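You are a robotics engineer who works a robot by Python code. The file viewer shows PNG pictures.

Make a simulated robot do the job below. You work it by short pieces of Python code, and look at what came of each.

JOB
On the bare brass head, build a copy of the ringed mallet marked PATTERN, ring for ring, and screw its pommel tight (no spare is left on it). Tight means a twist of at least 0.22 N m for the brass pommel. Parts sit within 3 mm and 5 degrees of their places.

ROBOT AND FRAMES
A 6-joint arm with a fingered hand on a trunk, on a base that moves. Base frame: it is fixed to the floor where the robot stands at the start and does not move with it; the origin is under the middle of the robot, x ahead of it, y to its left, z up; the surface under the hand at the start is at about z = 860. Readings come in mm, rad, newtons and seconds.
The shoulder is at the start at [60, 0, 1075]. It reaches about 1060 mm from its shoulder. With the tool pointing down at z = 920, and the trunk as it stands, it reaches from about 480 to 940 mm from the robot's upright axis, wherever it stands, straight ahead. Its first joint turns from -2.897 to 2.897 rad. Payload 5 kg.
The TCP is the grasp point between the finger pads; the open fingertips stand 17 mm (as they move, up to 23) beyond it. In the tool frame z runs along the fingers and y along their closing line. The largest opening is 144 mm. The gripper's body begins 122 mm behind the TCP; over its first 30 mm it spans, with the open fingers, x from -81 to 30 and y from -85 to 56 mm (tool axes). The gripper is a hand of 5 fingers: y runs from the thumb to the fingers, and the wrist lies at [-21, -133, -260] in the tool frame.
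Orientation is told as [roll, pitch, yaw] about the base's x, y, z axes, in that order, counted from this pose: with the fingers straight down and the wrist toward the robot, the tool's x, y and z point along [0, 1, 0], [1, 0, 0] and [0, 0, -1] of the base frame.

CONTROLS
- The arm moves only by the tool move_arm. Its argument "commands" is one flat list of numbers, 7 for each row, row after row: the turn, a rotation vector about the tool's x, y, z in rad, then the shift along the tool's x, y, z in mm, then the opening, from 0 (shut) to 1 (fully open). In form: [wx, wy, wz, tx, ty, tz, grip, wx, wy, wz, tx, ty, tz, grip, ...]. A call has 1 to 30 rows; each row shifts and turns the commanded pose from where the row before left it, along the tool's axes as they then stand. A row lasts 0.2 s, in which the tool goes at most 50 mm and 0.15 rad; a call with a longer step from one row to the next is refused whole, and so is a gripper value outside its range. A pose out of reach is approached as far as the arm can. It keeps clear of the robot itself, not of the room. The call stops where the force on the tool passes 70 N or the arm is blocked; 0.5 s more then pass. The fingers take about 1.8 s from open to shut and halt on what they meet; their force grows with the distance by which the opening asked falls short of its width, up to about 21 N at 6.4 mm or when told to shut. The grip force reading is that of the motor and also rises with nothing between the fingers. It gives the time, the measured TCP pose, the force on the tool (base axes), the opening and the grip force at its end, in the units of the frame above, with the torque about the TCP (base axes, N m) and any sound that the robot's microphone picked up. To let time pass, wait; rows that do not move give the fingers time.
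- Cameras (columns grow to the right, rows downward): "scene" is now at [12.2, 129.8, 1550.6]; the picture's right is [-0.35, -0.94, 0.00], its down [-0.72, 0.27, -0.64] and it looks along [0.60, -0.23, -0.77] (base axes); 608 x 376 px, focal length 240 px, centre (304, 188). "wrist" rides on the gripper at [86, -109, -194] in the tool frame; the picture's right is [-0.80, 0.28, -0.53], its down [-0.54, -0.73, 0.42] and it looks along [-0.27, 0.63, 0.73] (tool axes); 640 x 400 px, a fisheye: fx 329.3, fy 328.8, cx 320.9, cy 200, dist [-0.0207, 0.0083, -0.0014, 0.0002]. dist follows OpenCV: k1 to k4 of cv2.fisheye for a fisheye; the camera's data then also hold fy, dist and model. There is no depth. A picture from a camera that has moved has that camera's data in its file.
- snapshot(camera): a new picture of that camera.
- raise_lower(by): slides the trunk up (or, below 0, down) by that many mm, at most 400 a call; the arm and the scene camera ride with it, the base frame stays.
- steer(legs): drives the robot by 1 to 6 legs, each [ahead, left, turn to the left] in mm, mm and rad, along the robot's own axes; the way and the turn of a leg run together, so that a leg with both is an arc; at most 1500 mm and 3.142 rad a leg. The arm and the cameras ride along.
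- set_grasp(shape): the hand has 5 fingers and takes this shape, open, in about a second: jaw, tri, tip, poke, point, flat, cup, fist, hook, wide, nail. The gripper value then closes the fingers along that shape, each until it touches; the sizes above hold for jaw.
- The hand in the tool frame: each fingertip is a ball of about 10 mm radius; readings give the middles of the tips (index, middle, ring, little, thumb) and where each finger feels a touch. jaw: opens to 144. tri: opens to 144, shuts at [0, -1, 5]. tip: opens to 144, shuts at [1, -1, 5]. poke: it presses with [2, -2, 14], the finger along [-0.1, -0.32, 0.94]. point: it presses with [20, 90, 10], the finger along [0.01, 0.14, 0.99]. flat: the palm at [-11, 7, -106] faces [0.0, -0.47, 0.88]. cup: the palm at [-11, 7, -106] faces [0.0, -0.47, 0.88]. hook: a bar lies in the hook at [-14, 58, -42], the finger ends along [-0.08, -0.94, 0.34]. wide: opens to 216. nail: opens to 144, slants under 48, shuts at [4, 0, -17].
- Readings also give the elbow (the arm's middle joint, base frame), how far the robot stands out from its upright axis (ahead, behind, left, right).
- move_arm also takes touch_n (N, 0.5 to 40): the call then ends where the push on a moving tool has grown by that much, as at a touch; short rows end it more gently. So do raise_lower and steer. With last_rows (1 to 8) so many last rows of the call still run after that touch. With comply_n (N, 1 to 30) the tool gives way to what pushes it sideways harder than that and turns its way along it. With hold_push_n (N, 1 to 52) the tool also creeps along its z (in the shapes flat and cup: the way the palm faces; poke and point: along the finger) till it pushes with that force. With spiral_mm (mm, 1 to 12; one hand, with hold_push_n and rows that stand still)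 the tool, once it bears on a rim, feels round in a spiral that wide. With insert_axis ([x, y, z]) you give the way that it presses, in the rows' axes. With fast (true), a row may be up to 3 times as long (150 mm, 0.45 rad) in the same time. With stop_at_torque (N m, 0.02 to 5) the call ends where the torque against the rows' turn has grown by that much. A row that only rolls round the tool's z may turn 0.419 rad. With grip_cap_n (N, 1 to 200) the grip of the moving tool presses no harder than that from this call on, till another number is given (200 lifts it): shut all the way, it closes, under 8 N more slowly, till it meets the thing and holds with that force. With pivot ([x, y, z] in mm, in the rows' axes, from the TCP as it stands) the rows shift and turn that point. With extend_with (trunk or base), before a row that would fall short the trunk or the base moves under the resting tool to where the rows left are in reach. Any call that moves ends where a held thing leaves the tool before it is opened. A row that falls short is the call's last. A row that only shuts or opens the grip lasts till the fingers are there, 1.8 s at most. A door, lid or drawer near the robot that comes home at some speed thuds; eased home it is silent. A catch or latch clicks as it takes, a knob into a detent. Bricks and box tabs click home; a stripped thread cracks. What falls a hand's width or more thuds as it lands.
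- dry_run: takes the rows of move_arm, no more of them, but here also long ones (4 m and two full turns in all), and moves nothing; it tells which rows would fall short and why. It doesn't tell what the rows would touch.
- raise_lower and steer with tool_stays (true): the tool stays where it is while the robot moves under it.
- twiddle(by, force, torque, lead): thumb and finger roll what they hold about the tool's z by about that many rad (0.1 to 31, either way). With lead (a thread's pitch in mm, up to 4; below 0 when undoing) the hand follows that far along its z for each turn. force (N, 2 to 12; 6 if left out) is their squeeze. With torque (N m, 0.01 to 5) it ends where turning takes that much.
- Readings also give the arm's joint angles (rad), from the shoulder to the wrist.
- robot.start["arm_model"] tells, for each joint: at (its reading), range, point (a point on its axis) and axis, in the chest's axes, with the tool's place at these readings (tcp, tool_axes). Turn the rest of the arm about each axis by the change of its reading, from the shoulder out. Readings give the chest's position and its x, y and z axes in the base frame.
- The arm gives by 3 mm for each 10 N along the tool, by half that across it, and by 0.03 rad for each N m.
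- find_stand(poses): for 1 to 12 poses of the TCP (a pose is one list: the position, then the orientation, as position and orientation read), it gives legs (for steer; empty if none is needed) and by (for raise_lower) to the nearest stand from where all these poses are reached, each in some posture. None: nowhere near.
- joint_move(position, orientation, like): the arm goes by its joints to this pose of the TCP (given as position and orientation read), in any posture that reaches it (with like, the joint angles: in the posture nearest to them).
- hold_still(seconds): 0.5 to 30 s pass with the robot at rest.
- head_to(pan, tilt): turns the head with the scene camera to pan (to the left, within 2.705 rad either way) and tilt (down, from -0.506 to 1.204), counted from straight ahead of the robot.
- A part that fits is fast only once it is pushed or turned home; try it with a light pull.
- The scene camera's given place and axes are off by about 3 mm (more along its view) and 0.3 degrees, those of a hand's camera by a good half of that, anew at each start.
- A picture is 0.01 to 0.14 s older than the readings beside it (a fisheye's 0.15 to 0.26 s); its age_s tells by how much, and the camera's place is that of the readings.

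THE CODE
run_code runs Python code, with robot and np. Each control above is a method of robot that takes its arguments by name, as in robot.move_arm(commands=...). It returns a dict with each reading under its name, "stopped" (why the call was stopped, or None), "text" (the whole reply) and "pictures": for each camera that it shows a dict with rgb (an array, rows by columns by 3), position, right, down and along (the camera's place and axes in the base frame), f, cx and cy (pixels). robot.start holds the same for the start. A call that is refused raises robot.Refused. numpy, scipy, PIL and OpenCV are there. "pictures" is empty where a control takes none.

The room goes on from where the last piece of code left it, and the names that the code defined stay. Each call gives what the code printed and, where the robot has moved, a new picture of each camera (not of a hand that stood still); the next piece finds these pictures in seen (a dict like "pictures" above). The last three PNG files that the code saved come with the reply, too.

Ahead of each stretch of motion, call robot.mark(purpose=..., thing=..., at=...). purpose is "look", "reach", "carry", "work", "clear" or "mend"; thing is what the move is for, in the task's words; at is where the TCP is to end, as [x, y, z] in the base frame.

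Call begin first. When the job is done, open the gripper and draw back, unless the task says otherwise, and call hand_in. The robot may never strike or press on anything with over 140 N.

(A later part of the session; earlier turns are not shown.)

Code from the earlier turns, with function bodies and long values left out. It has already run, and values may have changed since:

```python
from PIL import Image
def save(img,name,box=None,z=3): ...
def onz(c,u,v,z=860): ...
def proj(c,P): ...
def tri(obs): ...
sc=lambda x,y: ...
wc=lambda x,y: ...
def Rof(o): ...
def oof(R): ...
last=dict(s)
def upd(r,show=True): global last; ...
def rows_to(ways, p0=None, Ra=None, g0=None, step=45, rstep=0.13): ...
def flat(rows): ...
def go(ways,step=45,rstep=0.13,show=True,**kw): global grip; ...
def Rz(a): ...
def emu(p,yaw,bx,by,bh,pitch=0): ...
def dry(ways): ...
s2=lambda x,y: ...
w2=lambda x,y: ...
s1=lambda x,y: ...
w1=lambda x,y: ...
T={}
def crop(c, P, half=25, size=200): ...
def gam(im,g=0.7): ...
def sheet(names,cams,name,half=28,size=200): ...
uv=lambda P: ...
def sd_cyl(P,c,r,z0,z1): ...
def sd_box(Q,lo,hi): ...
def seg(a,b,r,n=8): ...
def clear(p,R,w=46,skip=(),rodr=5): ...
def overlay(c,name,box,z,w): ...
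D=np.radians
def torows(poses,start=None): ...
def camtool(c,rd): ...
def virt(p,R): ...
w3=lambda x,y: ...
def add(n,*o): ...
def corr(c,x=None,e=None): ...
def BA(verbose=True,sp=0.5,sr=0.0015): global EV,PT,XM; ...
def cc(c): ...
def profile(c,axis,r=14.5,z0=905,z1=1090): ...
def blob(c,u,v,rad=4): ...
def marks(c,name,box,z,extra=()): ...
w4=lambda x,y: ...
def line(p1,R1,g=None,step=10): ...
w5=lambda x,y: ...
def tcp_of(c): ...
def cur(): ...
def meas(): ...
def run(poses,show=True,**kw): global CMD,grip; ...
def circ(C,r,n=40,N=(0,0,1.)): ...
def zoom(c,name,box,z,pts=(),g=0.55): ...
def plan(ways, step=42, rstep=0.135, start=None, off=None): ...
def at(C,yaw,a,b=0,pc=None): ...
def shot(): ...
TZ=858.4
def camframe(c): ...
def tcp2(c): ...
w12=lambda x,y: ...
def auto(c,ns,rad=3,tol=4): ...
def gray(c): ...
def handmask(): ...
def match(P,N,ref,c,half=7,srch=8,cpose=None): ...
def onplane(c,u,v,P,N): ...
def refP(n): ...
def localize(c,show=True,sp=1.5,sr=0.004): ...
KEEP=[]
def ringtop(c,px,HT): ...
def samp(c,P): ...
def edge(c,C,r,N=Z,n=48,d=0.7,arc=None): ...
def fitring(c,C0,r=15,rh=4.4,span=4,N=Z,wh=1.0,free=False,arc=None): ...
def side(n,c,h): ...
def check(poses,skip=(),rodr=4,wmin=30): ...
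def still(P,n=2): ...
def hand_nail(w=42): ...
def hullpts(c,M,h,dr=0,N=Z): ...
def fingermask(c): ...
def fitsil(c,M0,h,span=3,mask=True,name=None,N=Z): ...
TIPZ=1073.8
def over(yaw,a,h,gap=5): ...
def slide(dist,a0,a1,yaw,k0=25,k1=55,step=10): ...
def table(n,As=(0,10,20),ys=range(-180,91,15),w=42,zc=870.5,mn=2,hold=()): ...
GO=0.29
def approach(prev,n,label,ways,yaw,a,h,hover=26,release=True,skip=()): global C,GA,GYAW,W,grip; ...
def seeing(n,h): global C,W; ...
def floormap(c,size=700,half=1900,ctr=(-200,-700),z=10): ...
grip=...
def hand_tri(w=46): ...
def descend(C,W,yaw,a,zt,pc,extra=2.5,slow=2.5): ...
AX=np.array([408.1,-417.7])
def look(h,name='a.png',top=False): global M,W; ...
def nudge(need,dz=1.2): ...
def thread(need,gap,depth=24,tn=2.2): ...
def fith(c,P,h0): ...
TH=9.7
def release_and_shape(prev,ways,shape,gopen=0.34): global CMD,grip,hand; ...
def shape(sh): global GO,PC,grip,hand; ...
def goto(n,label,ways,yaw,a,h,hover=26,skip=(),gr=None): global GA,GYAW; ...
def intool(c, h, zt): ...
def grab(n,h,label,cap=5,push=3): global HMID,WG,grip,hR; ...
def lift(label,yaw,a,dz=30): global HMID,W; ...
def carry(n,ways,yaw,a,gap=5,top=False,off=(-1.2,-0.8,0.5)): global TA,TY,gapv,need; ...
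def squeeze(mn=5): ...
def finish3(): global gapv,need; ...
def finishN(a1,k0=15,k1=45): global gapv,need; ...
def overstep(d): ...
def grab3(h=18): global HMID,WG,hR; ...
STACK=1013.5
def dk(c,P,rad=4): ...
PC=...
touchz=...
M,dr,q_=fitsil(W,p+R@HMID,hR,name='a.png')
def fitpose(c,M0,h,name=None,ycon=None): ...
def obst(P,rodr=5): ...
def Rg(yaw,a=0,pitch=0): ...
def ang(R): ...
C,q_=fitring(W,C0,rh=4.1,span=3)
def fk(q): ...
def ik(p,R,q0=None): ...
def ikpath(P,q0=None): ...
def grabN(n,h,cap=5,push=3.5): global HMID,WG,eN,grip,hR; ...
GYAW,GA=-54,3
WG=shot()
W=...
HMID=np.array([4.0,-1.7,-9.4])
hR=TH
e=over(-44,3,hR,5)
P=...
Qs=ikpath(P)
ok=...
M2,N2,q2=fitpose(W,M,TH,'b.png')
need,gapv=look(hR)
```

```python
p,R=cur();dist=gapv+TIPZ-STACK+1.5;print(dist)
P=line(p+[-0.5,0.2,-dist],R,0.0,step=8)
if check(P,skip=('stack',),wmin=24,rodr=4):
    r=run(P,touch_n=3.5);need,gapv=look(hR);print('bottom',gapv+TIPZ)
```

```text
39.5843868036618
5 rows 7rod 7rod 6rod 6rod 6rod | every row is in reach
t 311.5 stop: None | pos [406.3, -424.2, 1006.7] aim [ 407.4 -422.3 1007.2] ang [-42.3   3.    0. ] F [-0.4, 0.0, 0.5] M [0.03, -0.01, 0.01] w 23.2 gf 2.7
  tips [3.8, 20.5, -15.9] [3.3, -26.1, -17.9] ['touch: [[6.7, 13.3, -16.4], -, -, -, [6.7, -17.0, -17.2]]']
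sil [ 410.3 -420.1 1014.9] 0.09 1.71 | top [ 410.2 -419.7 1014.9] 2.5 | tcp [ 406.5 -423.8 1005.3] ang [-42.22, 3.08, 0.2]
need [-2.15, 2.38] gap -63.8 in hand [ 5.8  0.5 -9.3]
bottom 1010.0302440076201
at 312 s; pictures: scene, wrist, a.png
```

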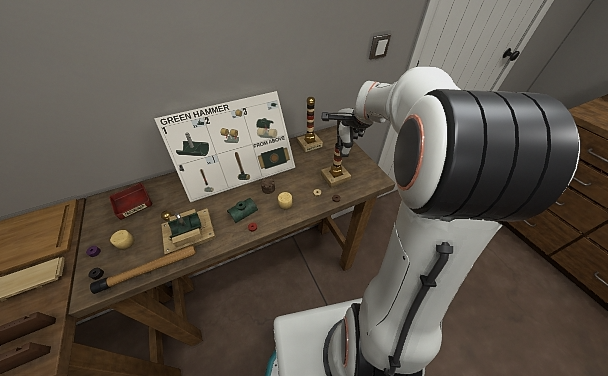

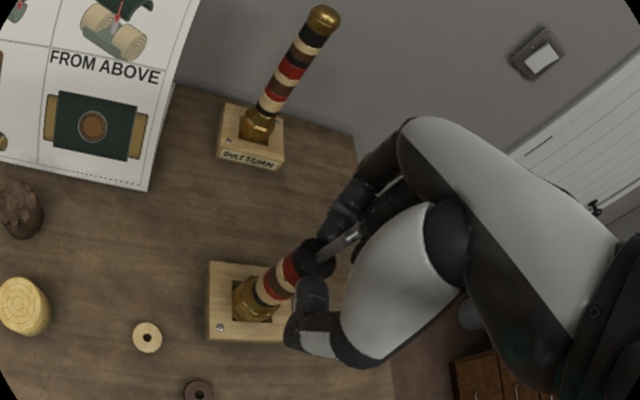

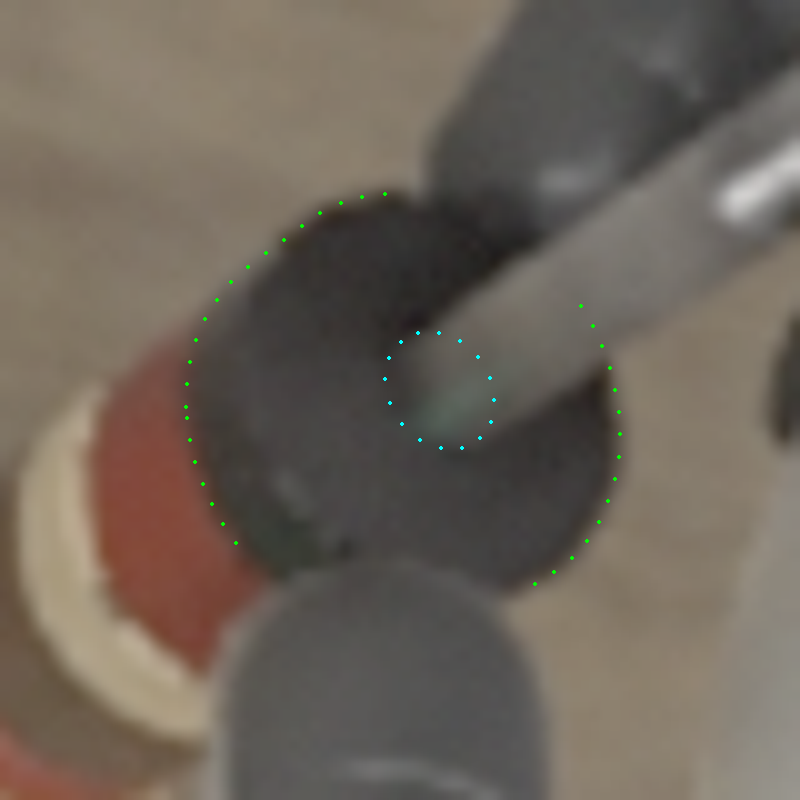

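```python
STACK=1023.2
for n,px in (('creamt1',(146.5,337)),('brownt',(198.5,393))):
    C0=onz(cc(W),*px,TZ+TH);print(n,C0,T[n])
def table2(n,a=3,ys=range(-180,1,10),hold=(),zc=870.5,w=42):
    L=[]
    for y in ys:
        p=at([T[n][0],T[n][1],zc],y,a);c,k=clear(p,Rg(D(y),D(a)),w,skip=('_'+n,)+tuple('_'+k for k in hold),rodr=4)
        if c>2:
            P=plan([(p[0],p[1],1000,y,a,0,GO),(*p,y,a,0,GO)],step=60,rstep=0.2);q=ikpath(P)[-1]
            L.append('%d:%d%s q%s'%(y,c,k[:4],np.round(q[3:],2).tolist()))
    print(n,a,'\n  '+'\n  '.join(L))
table2('brownt');table2('creamt1',hold=('brownt',))
```

```text
creamt1 [ 400.  -305.   868.1] [ 399.8 -305.1  867.4]
brownt [ 334.5 -337.2  868.1] [ 332.9 -336.8  867.9]
brownt 3 
  -180:9_cre q[1.65, -0.91, 1.77, 2.23]
  -170:3_cre q[1.72, -0.95, 1.67, 2.18]
  -140:3_cre q[1.97, -1.08, 1.34, 2.06]
  -130:10_cre q[2.05, -1.13, 1.22, 2.03]
  -120:18_cre q[2.13, -1.19, 1.09, 2.01]
  -110:28_cre q[2.21, -1.25, 0.96, 1.98]
  -100:34bloc q[2.28, -1.33, 0.82, 1.96]
  -90:24bloc q[2.33, -1.41, 0.67, 1.94]
  -80:14bloc q[2.38, -1.51, 0.51, 1.93]
  -70:6bloc q[2.41, -1.65, 0.35, 1.96]
  -10:4bloc q[2.24, 1.07, 0.63, -2.03]
  0:4bloc q[2.17, 0.91, 0.77, -2.12]
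creamt1 3 
  -180:36y2 q[1.46, -0.92, 1.91, 2.21]
  -170:42y2 q[1.54, -0.95, 1.81, 2.16]
  -160:38bloc q[1.62, -0.99, 1.7, 2.11]
  -150:30bloc q[1.7, -1.02, 1.59, 2.07]
  -140:21bloc q[1.79, -1.06, 1.47, 2.04]
  -130:12bloc q[1.88, -1.1, 1.34, 2.01]
  -60:6bloc q[2.32, -1.61, 0.31, 1.88]
  -50:6bloc q[2.33, -1.84, 0.14, 2.0]
  -40:6bloc q[2.32, -0.65, -0.05, 0.72]
  -30:7bloc q[2.29, 1.57, 0.2, -1.81]
  -20:4stac q[2.25, 1.33, 0.36, -1.83]
  -10:4stac q[2.19, 1.15, 0.52, -1.9]
  0:7stac q[2.12, 0.99, 0.67, -1.99]
at 312 s; pictures: none, as the robot has not moved
```

```python
T['brownt']=np.array([333.5,-337.,868.])
p,R=cur()
ok=release_and_shape('thin black ring',[(p[0],p[1],1062,-42,3),(p[0]-3,p[1]+5,1090,-45,3)],'nail',gopen=0.29)
if ok:
    ok=goto('brownt','thin brown ring',[(375,-378,1085,-62,3),(342,-343,1010,-85,3),(333,-337,945,-98,3)],-100,3,TH,hover=18)
print(ok,last['joint angles'])
```

```text
4 rows 6rod 6rod 16rod 26rod | every row is in reach
t 313.0 stop: None | pos [406.5, -424.1, 1006.7] aim [ 407.4 -422.3 1007.2] ang [-42.3   3.    0. ] F [0.3, 0.4, -0.2] M [-0.01, 0.0, 0.03] w 41.5 gf 0.2
  tips [3.8, 31.4, -16.0] [2.1, -33.0, -18.2] ['mean force: [-0.36, -0.29, 0.25]']
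10 rows 21rod 20rod 22rod 21rod 26rod 35rod 43stac 51stac 34_bro 17_bro | every row is in reach
t 316.6 stop: None | pos [329.3, -335.1, 875.3] aim [ 329.2 -338.2  873. ] ang [-100.1    3.1   -0. ] F [-0.4, -0.4, 0.4] M [0.01, -0.01, 0.03] w 41.6 gf 0.0
  tips [3.8, 31.4, -16.0] [2.1, -33.0, -18.2] ['mean force: [0.12, -0.52, -0.84]']
ring [ 332.5 -339.3  868.1] 3.22 map [ 333.5 -337.   868. ] off [-0.8 -1.2 -1.5]
True [-0.072, 0.166, 0.0, 2.276, -1.283, 0.845, 1.888]
at 317 s; pictures: scene, wrist, a.png
```

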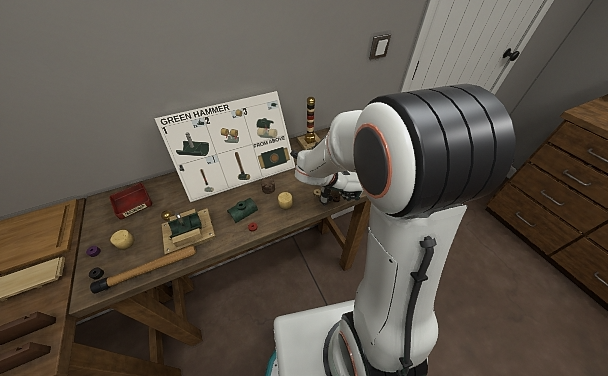

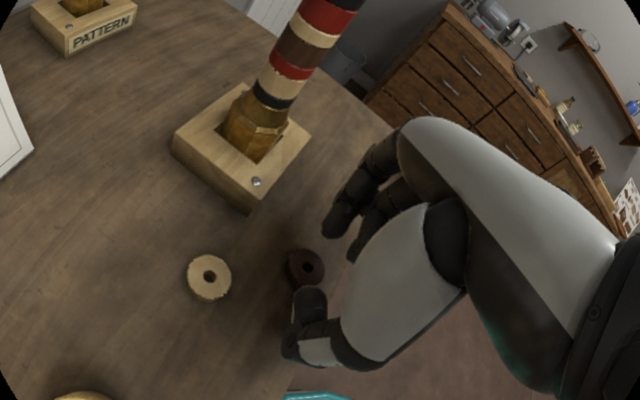

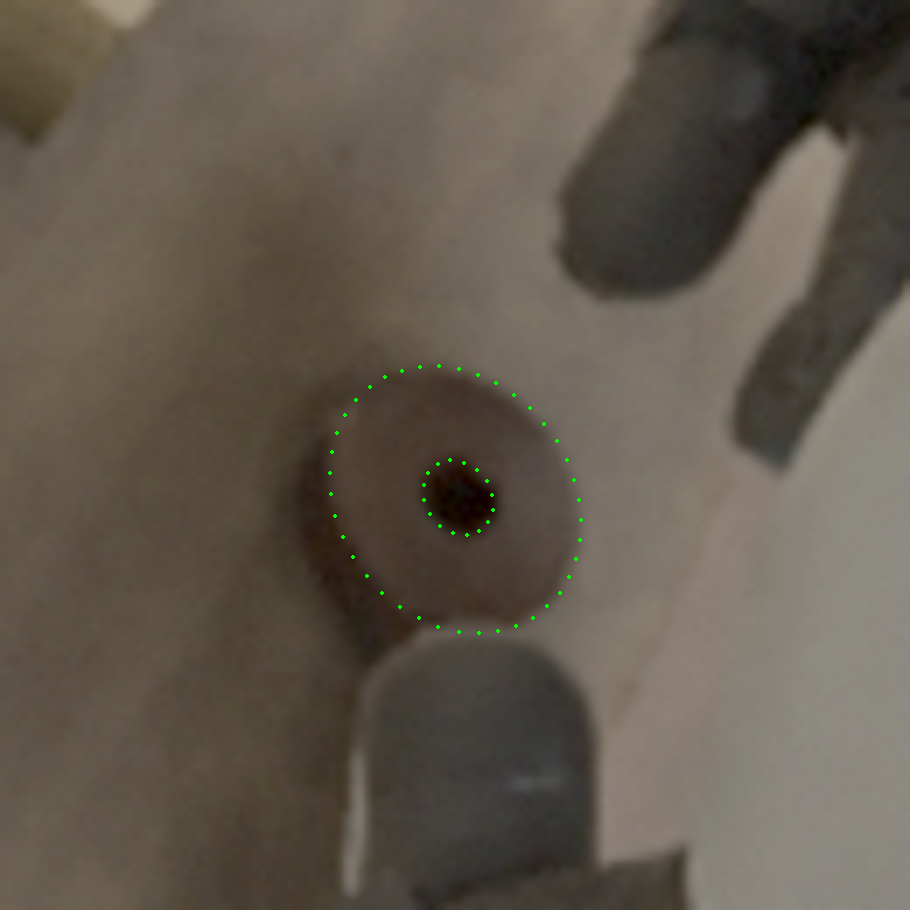

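```python
def grabN(n,h,cap=3.5,push=3.5):
    global WG,HMID,hR,grip,eN
    hR=h;zt=touchz(GA);P=descend(C,W,GYAW,GA,zt,PC,extra=5,slow=3)
    if not check(P,skip=('_'+n,),wmin=42): return False
    r=run(P,touch_n=2.5)
    if not r['stopped']: print('no touch');return False
    WG=shot();EV[id(WG)]=np.zeros(6);KEEP.append(WG);m,Ct,p,R=intool(WG,h,zt)
    e=(Ct-(p+R@PC));xh=np.array([-np.sin(D(GYAW)),np.cos(D(GYAW)),0]);yh=np.array([np.cos(D(GYAW)),np.sin(D(GYAW)),0])
    print('touch z',r['position'][2],round(p[2],1),'ring in tool',m,'ex',round(e@xh,1),'ey',round(e@yh,1))
    p,R=cur()
    if abs(e@xh)>1.1 or abs(e@yh)>2.5:
        d=(e@xh)*xh*0.9+(e@yh)*yh*0.7;run([(p+d+[0,0,0.6],R,grip),(p+d,R,grip)],show=False);p,R=cur()
    r=run([(p,R,grip)]*3,hold_push_n=push);p,R=cur()
    r=run([(p,R,0.0)],grip_cap_n=cap,hold_push_n=push)
    WG=shot();EV[id(WG)]=np.zeros(6);KEEP.append(WG);HMID,Ct,p,R=intool(WG,h,zt);print('HMID',HMID,'z',p[2],'ang',ang(R))
    zoom(WG,'b.png',(265,215,365,315),8,np.vstack([circ(Ct,15),circ(Ct,4.2,16)]))
    return r['gripper_force']>2.0
def liftN(n,label):
    global W,M2,N2
    p,R=cur();Q=Rg(D(GYAW),D(GA))
    robot.mark(purpose='carry',thing=label,at=[408,-418,float(STACK)])
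    P=[(p+[0,0,k],Q,0.) for k in (1.5,7,14,22,30)]
    if not check(P,skip=('_'+n,),wmin=23): return False
    r=run(P)
    W=shot();EV[id(W)]=np.zeros(6);KEEP.append(W);p,R=tcp2(W);M2,N2,q2=fitpose(W,p+R@HMID,TH,'a.png')
    xh=np.array([-np.sin(D(GYAW)),np.cos(D(GYAW)),0]);yh=np.array([np.cos(D(GYAW)),np.sin(D(GYAW)),0])
    print('in hand',R.T@(M2-p),'tilt',np.degrees([N2@xh,N2@yh]),q2);return True
ok=grabN('brownt',TH);print(ok)
if ok and abs(HMID[0]-3.3)<1.6 and last['gripper_width']>23.5: liftN('brownt','thin brown ring')
```

```text
9 rows 37bloc 36bloc 35bloc 34bloc 34bloc 33bloc 33bloc 32bloc 32bloc | every row is in reach
t 318.2 stop: stopped in row 5: the force on the tool changed by as much as was asked; the commanded pose now lies on the row's line, as far along as the tool got | pos [328.8, -341.1, 854.4] aim [ 328.6 -341.8  847.5] ang [-100.1    3.1   -0. ] F [0.5, 0.2, 0.5] M [0.0, 0.0, 0.01] w 41.8 gf 0.0
  tips [3.8, 31.4, -16.0] [2.1, -33.0, -18.2] ['touch: [-, -, -, -, [-3.9, -23.8, -7.0]]', "stopped in row 5: the force on the tool changed by as much as was asked; the commanded pose now lies on the row's line, as far along as the tool got"]
touch z 854.4 854.3 ring in tool [ 4.  -4.3 -9.6] ex 0.7 ey -2.8
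t 320.2 stop: None | pos [329.9, -339.7, 852.6] aim [ 329.6 -339.9  854.4] ang [-100.    3.    0.] F [1.2, 0.5, 4.3] M [0.08, 0.01, -0.05] w 42.2 gf 0.1
  tips [3.8, 31.4, -16.0] [3.3, -32.5, -18.6] ['mean force: [0.71, 0.36, 3.16]', 'touch: [-, -, -, -, [-1.7, -25.9, -7.2]]']
t 320.9 stop: None | pos [329.5, -339.0, 853.0] aim [ 329.9 -339.7  852.6] ang [-100.1    3.    -0. ] F [-0.2, -0.3, 2.6] M [0.04, -0.04, 0.01] w 32.4 gf 0.2
  tips [2.8, 23.8, -15.8] [2.8, -27.5, -18.0] ['touch: [[8.5, 18.5, -6.6], -, -, -, [1.8, -27.5, -7.3]]']
HMID [ 2.  -1.8 -9.7] z 853.9678877604695 ang [-100.1    3.3   -0.1]
False
at 321 s; pictures: scene, wrist, b.png
```

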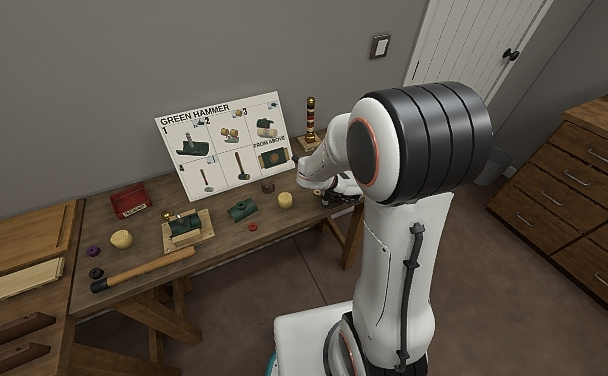

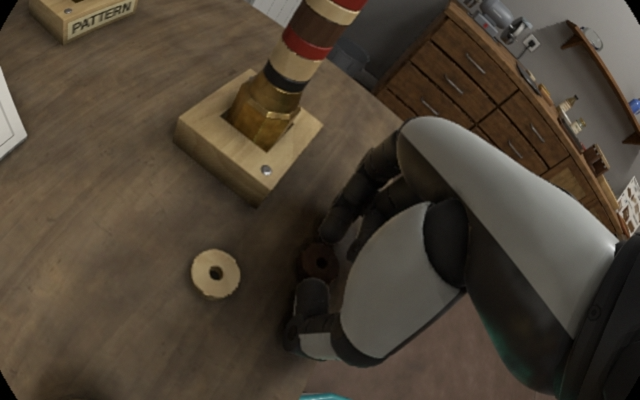

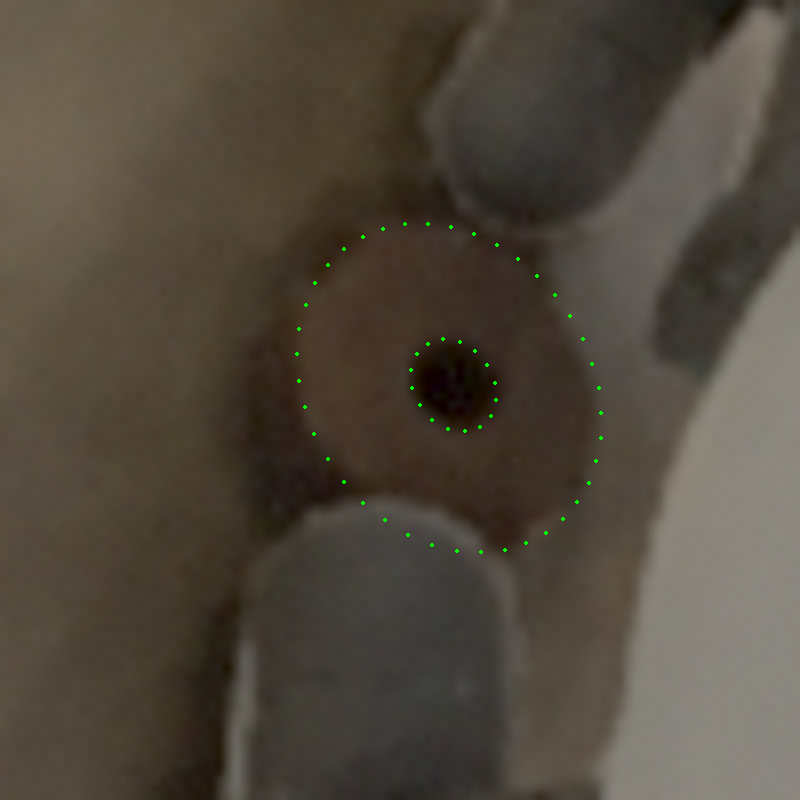

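```python
p,R=cur();r=run([(p,R,0.0)]*2,grip_cap_n=3.5,hold_push_n=3.5)
WG=shot();EV[id(WG)]=np.zeros(6);KEEP.append(WG);HMID,Ct,p,R=intool(WG,TH,touchz(GA));print('HMID',HMID,'z',p[2],'ang',ang(R))
zoom(WG,'b.png',(265,215,365,315),8,np.vstack([circ(Ct,15),circ(Ct,4.2,16)]))
if r['gripper_force']>2 and abs(HMID[0]-3.0)<1.6 and 23.5<last['gripper_width']<28: liftN('brownt','thin brown ring')
```

```text
t 321.8 stop: None | pos [329.5, -338.5, 852.8] aim [ 329.5 -339.   853. ] ang [-100.1    3.    -0. ] F [-0.2, 0.0, 3.7] M [0.06, -0.01, 0.01] w 25.1 gf 3.2
  tips [3.4, 21.0, -15.9] [2.7, -24.9, -17.0] ['mean force: [0.39, -0.07, 3.03]', 'touch: [[2.9, 13.1, -13.9], -, -, -, [1.5, -17.9, -12.0]]']
HMID [ 2.4 -1.1 -9.6] z 853.9011375861737 ang [-100.1    3.3   -0.1]
5 rows 35bloc 36bloc 37bloc 39bloc 40bloc | every row is in reach
t 323.2 stop: None | pos [331.1, -338.3, 883.8] aim [ 329.5 -338.5  882.8] ang [-100.1    3.    -0. ] F [0.0, 0.0, -0.1] M [-0.01, -0.04, -0.01] w 24.0 gf 4.1
  tips [3.4, 21.0, -15.9] [2.7, -24.9, -17.0] ['touch: [[1.6, 12.9, -15.7], -, -, -, [3.9, -15.9, -15.1]]']
in hand [ 2.8 -1.8 -9.6] tilt [-2.9 -1.4] 1.7444141053932223
at 323 s; pictures: scene, wrist, b.png, a.png
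```

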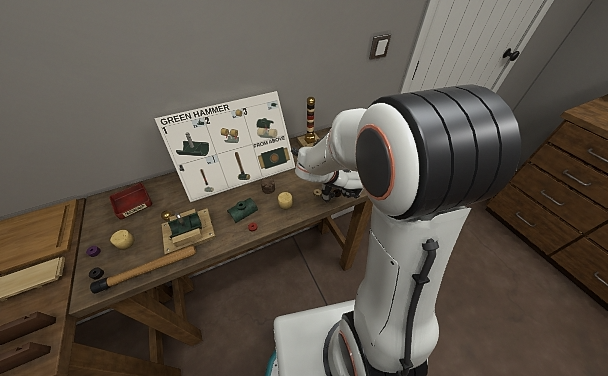

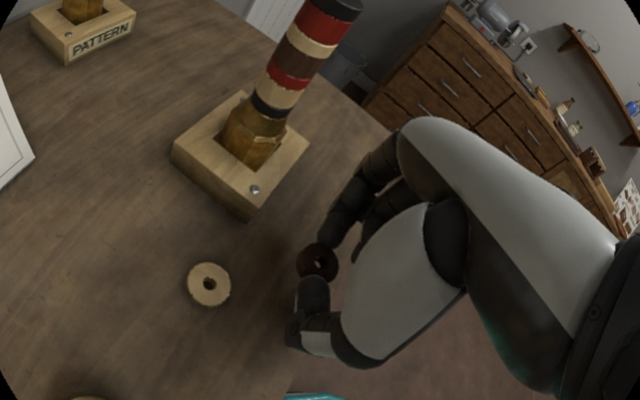

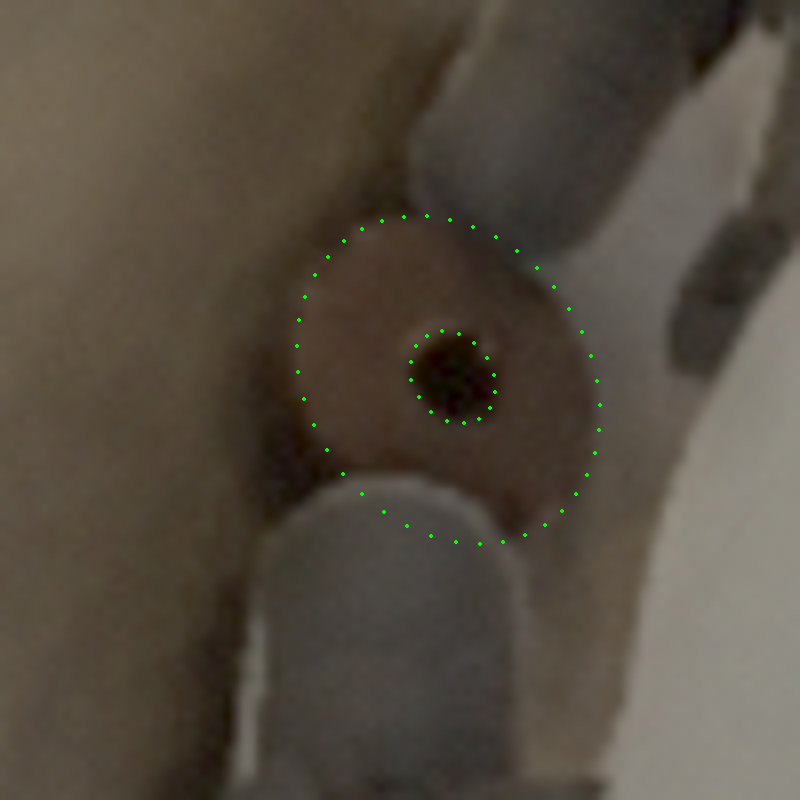

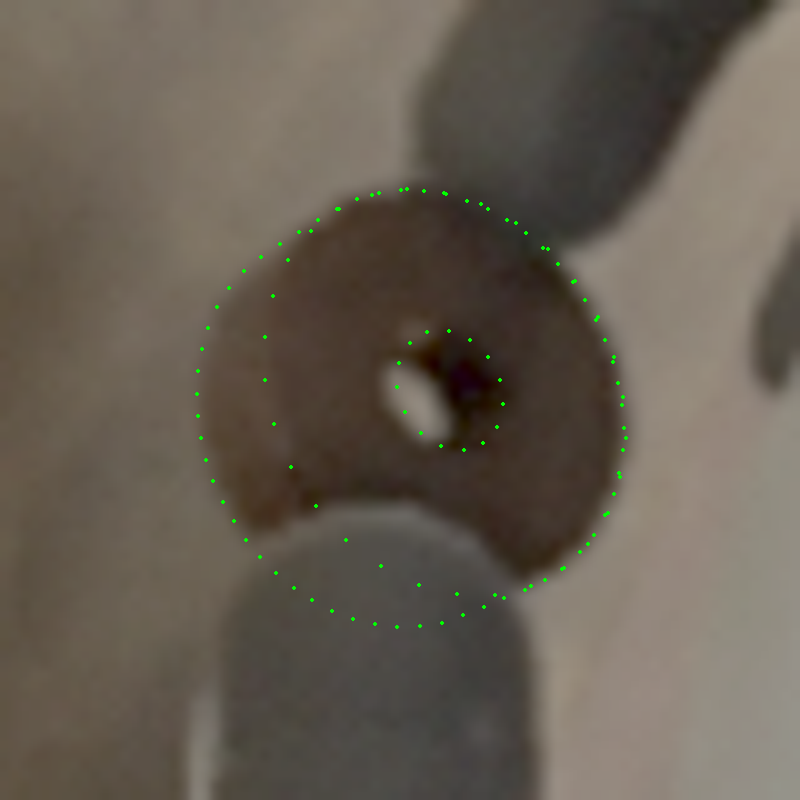

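```python
HMID=np.array([2.8,-1.7,-9.6]);hR=TH
ok=carry('brownt',[(334,-338,950,-97,3),(346,-346,1030,-80,3),(380,-384,1094,-54,3)],-42,3,off=(-0.3,-0.3,1.5))
print(ok,last['gripper_force'],last['gripper_width'])
p,R=tcp2(W);M2,N2,q2=fitpose(W,M,TH,'b.png');print(M2,np.degrees(N2[:2]),q2)
```

```text
11 rows 48bloc 49stac 43stac 34rod 29rod 28rod 28rod 28rod 25rod 18rod 14rod | every row is in reach
t 326.0 stop: None | pos [410.4, -419.8, 1075.0] aim [ 407.7 -421.  1075.5] ang [-42.    3.    0.1] F [-0.2, 0.9, -0.6] M [0.01, 0.01, -0.01] w 22.5 gf 3.6
  tips [2.7, 20.8, -15.0] [2.7, -24.9, -17.0] ['mean force: [0.2, -0.06, -0.11]', 'touch: [[1.2, 12.2, -14.7], -, -, -, [4.2, -15.9, -15.9]]']
sil [ 411.2 -416.4 1083.6] -0.21 1.76 | top [ 410.8 -416.1 1083.6] 2.9 | tcp [ 411.1 -420.1 1073.9] ang [-41.79, 3.02, 0.29]
need [-3.12, -1.34] gap 4.9 in hand [ 3.4 -2.2 -9.6]
sil [ 407.1 -417.5 1081.9] -0.23 1.69 | top [ 406.9 -417.3 1081.9] 2.8 | tcp [ 407.1 -421.3 1072.2] ang [-41.88, 3.05, 0.25]
need [0.98, -0.24] gap 3.3 in hand [ 3.4 -2.3 -9.6]
True 3.6 22.5
[ 406.9 -417.2 1081.9] [ 0.6 -0.6] 1.5942521089192105
at 327 s; pictures: scene, wrist, a.png, b.png
```

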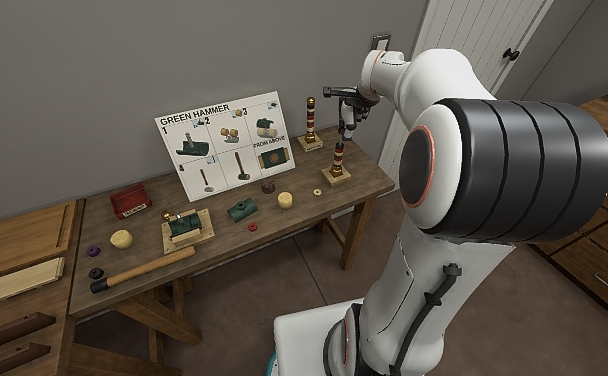

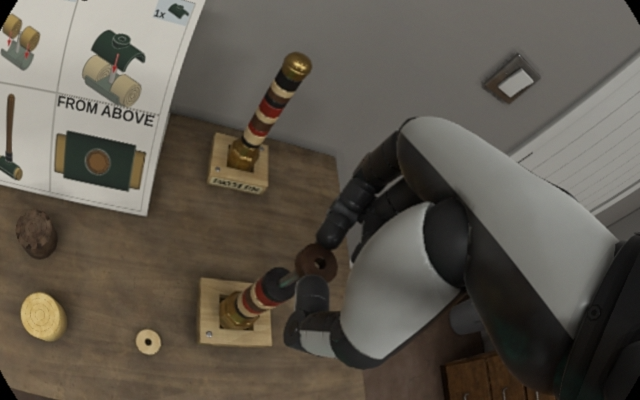

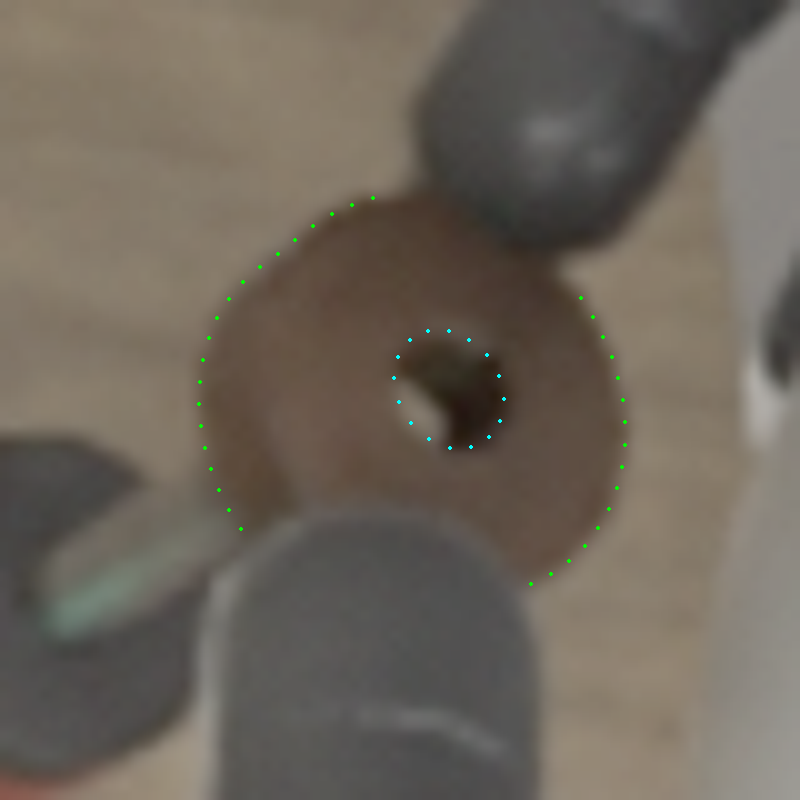

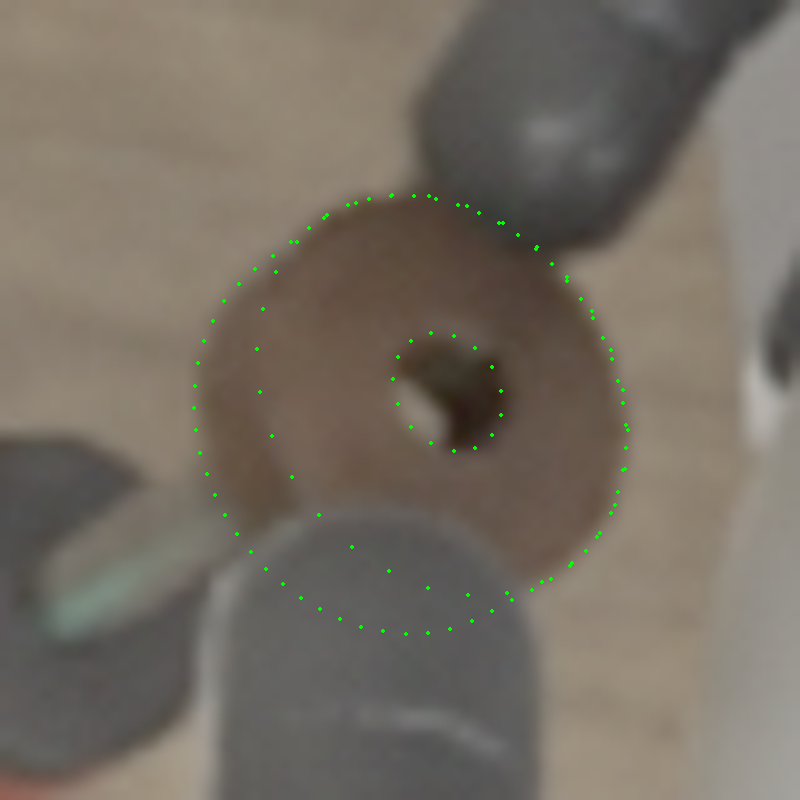

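```python
r=thread([1.4,-0.1],gapv,tn=2.2);need,gapv=look(hR)
```

```text
t 328.8 stop: stopped in row 8: the force on the tool changed by as much as was asked; the commanded pose now lies on the row's line, as far along as the tool got | pos [407.0, -423.7, 1070.7] aim [ 406.3 -422.3 1047. ] ang [-41.9   2.9   0.1] F [-0.3, -0.4, 0.2] M [-0.02, 0.0, 0.03] w 22.5 gf 3.8
  tips [2.7, 20.8, -15.0] [2.7, -24.9, -17.0] ['touch: [[2.1, 12.5, -16.8], -, -, -, [5.0, -15.7, -16.9]]', "stopped in row 8: the force on the tool changed by as much as was asked; the commanded pose now lies on the row's line, as far along as the tool got"]
sil [ 408.4 -419.9 1078.7] -0.38 1.7 | top [ 408.  -419.5 1078.7] 2.7 | tcp [ 408.  -423.1 1069. ] ang [-41.88, 3.04, 0.29]
need [-0.32, 2.18] gap 0.1 in hand [ 3.2 -1.7 -9.6]
at 329 s; pictures: scene, wrist, a.png
```

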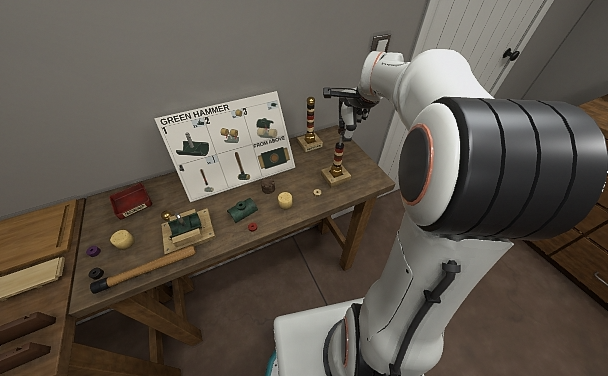

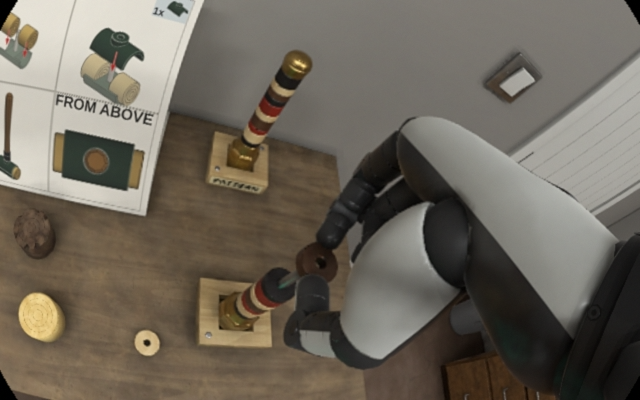

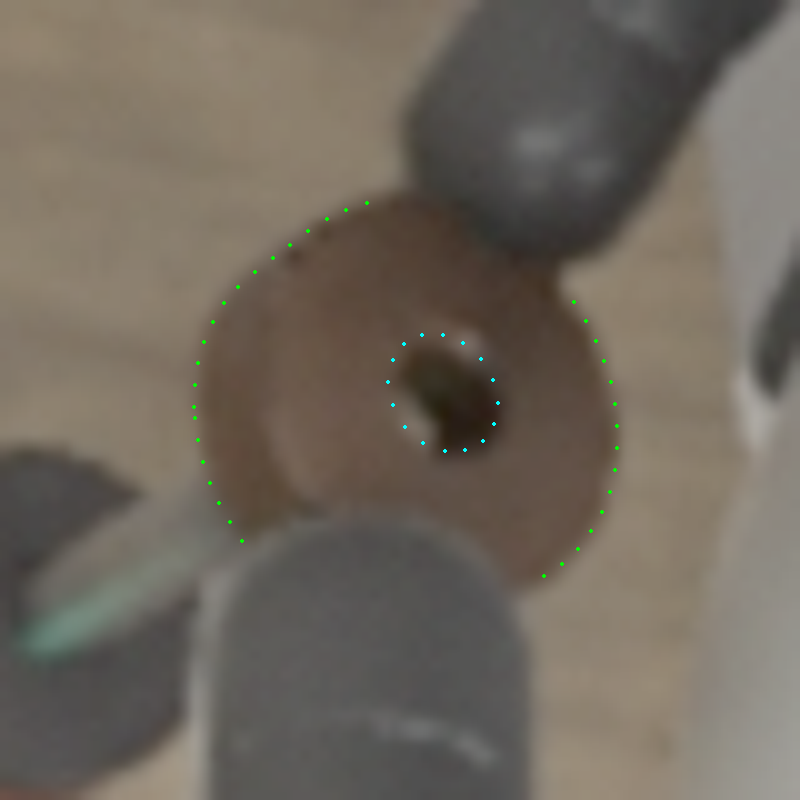

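```python
M2,N2,q2=fitpose(W,M,TH);print(M2,np.degrees(N2[:2]),q2,cur()[0])
p,R=cur()
r=run([(p+[0,0.7,0.9],R,0)]+[(p+[-0.1,1.6,0.6],R,0)]*3)
need,gapv=look(hR);M2,N2,q2=fitpose(W,M,TH,'b.png');print(M2,np.degrees(N2[:2]),q2,cur()[0])
```

```text
[ 408.2 -419.6 1078.7] [-1.5 -3.9] 1.5854711089220912 [ 406.3 -422.3 1070.7]
t 329.7 stop: None | pos [408.3, -421.4, 1071.2] aim [ 406.2 -420.7 1071.3] ang [-42.   3.  -0.] F [0.0, -0.2, -0.4] M [-0.01, -0.02, 0.01] w 22.5 gf 3.4
  tips [2.7, 20.8, -15.0] [2.7, -24.9, -17.0] ['mean force: [0.05, 0.29, 0.44]', 'touch: [[2.1, 13.1, -15.6], -, -, -, [5.7, -16.5, -15.7]]']
sil [ 409.2 -419.  1078.9] -0.38 1.73 | top [ 408.7 -418.6 1078.9] 2.8 | tcp [ 408.8 -422.3 1069.2] ang [-41.88, 3.03, 0.24]
need [-1.08, 1.35] gap 0.3 in hand [ 3.2 -1.7 -9.6]
[ 408.9 -418.8 1078.9] [-1.1 -3.4] 1.5900313733086926 [ 406.2 -420.7 1071.3]
at 330 s; pictures: scene, wrist, a.png, b.png
```

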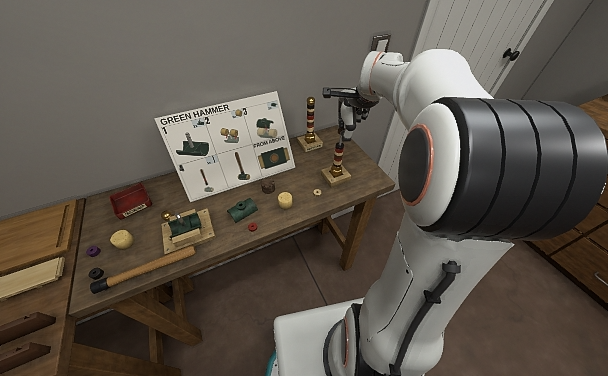

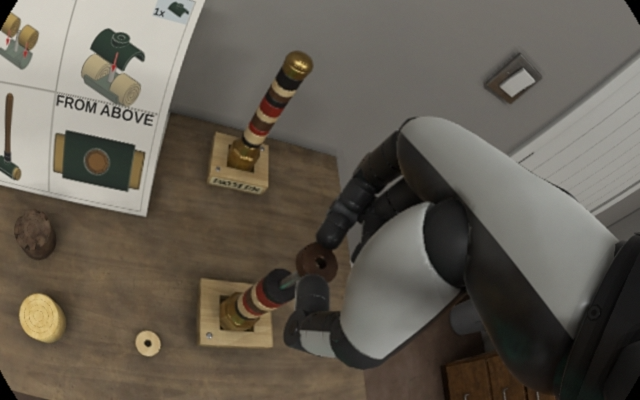

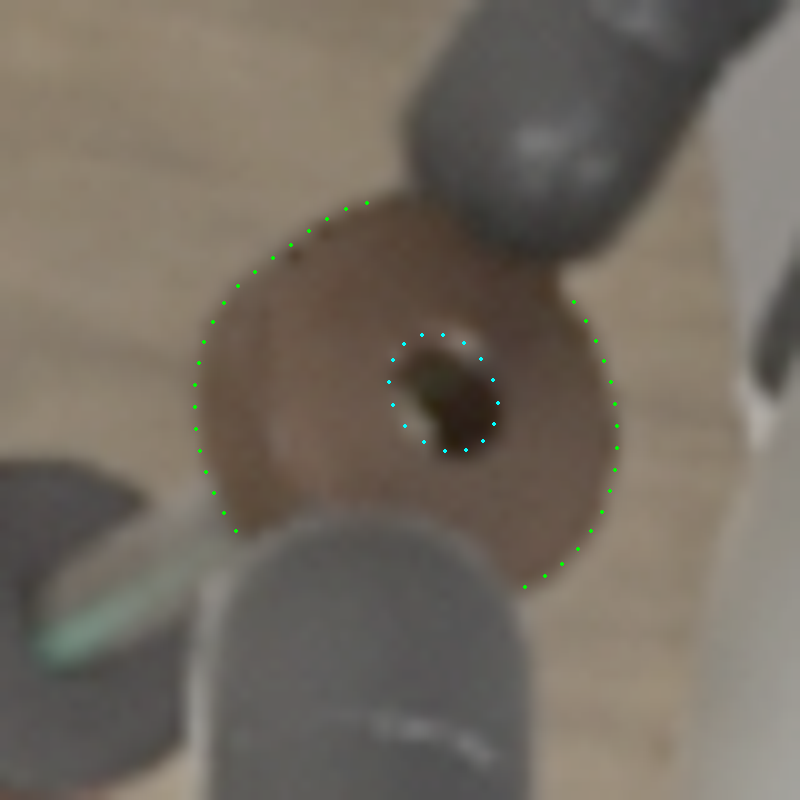

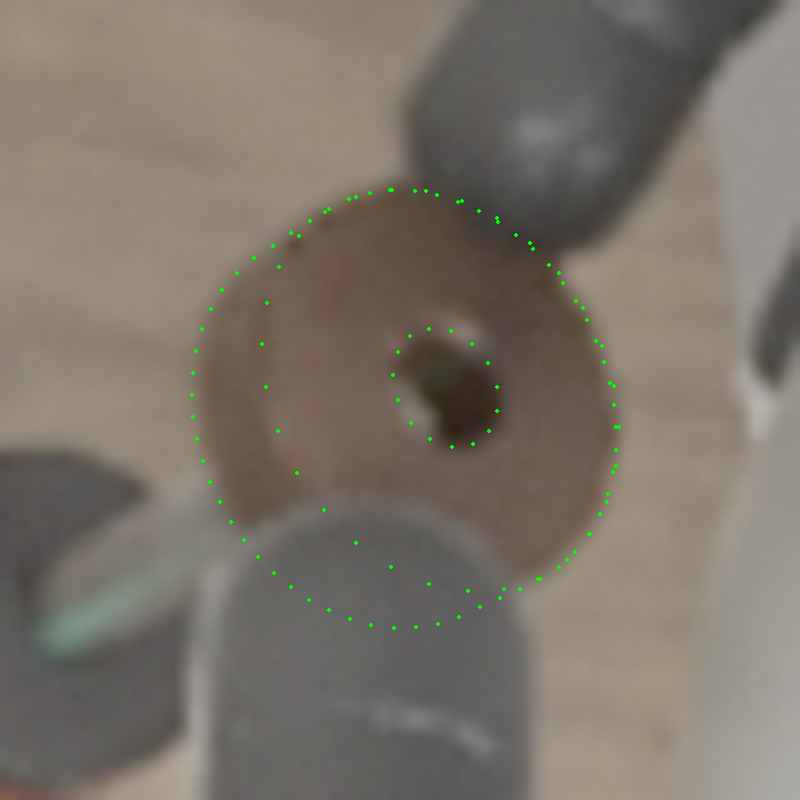

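```python
r=thread([-0.55,0.9],1.2,tn=2.2);need,gapv=look(hR)
```

```text
t 331.9 stop: stopped in row 9: the force on the tool changed by as much as was asked; the commanded pose now lies on the row's line, as far along as the tool got | pos [405.9, -420.4, 1067.0] aim [ 405.7 -419.8 1046.1] ang [-42.   3.  -0.] F [0.2, -0.3, 1.0] M [-0.02, 0.03, -0.02] w 23.6 gf 3.2
  tips [4.6, 20.0, -16.0] [2.5, -26.8, -17.4] ['touch: [[3.4, 11.5, -15.5], -, -, -, [3.8, -15.4, -17.0]]', "stopped in row 9: the force on the tool changed by as much as was asked; the commanded pose now lies on the row's line, as far along as the tool got"]
sil [ 407.7 -418.  1077.1] -0.03 1.69 | top [ 407.1 -417.5 1077.1] 2.7 | tcp [ 407.9 -419.7 1067.4] ang [-41.87, 3.05, 0.26]
need [0.39, 0.27] gap -1.6 in hand [ 1.6 -1.1 -9.6]
at 332 s; pictures: scene, wrist, a.png
```

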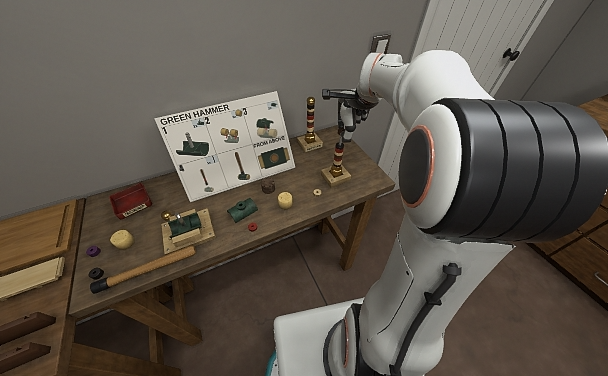

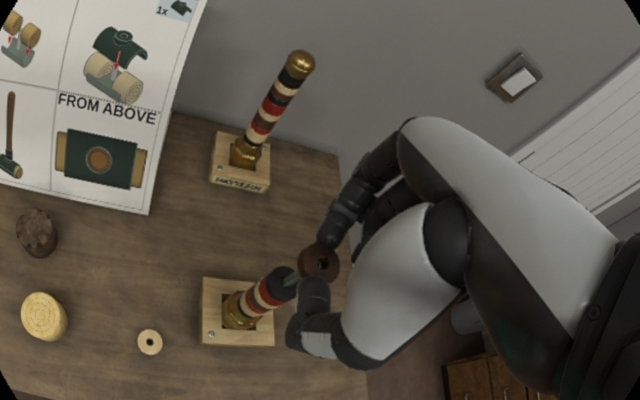

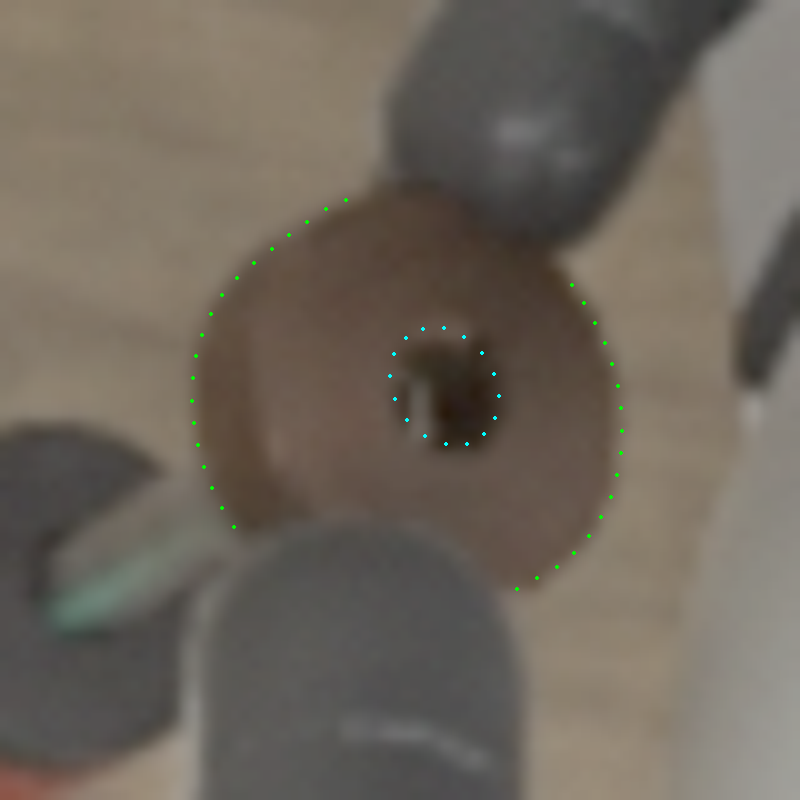

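```python
M2,N2,q2=fitpose(W,M,TH);print(M2,np.degrees(N2[:2]),q2,cur()[0])
Ls=[];
for c_ in KEEP[::-1]:
    if not any(c_ is x for x in Ls): Ls.append(c_)
    if len(Ls)==4: break
ims=[]
for c_ in Ls[::-1]:
    tip=np.r_[AX+[0.2,0.1],TIPZ]
    zoom(c_,'t.png',(288,232,348,292),10,np.vstack([circ(tip,3.2,16),circ(tip-[0,0,30],4,16),circ(np.r_[tip[:2],STACK],4.3,16)]),g=0.45);ims.append(np.array(Image.open('t.png')));print(tcp2(c_)[0])
Image.fromarray(np.vstack([np.hstack(ims[:2]),np.hstack(ims[2:])])).save('a.png')
S=robot.snapshot(camera='scene')['pictures']['scene'];q=proj(cc(S),np.r_[AX,TIPZ])[0].astype(int);save(gam(S['rgb'],0.7),'b.png',(q[0]-20,q[1]-20,q[0]+20,q[1]+25),18)
```

```text
[ 407.6 -417.8 1077.1] [-5.9  0.9] 1.5879638984780815 [ 405.7 -419.8 1067. ]
[ 407.1 -421.3 1072.2]
[ 408.  -423.1 1069. ]
[ 408.8 -422.3 1069.2]
[ 407.9 -419.7 1067.4]
at 332 s; pictures: t.png, a.png, b.png
```

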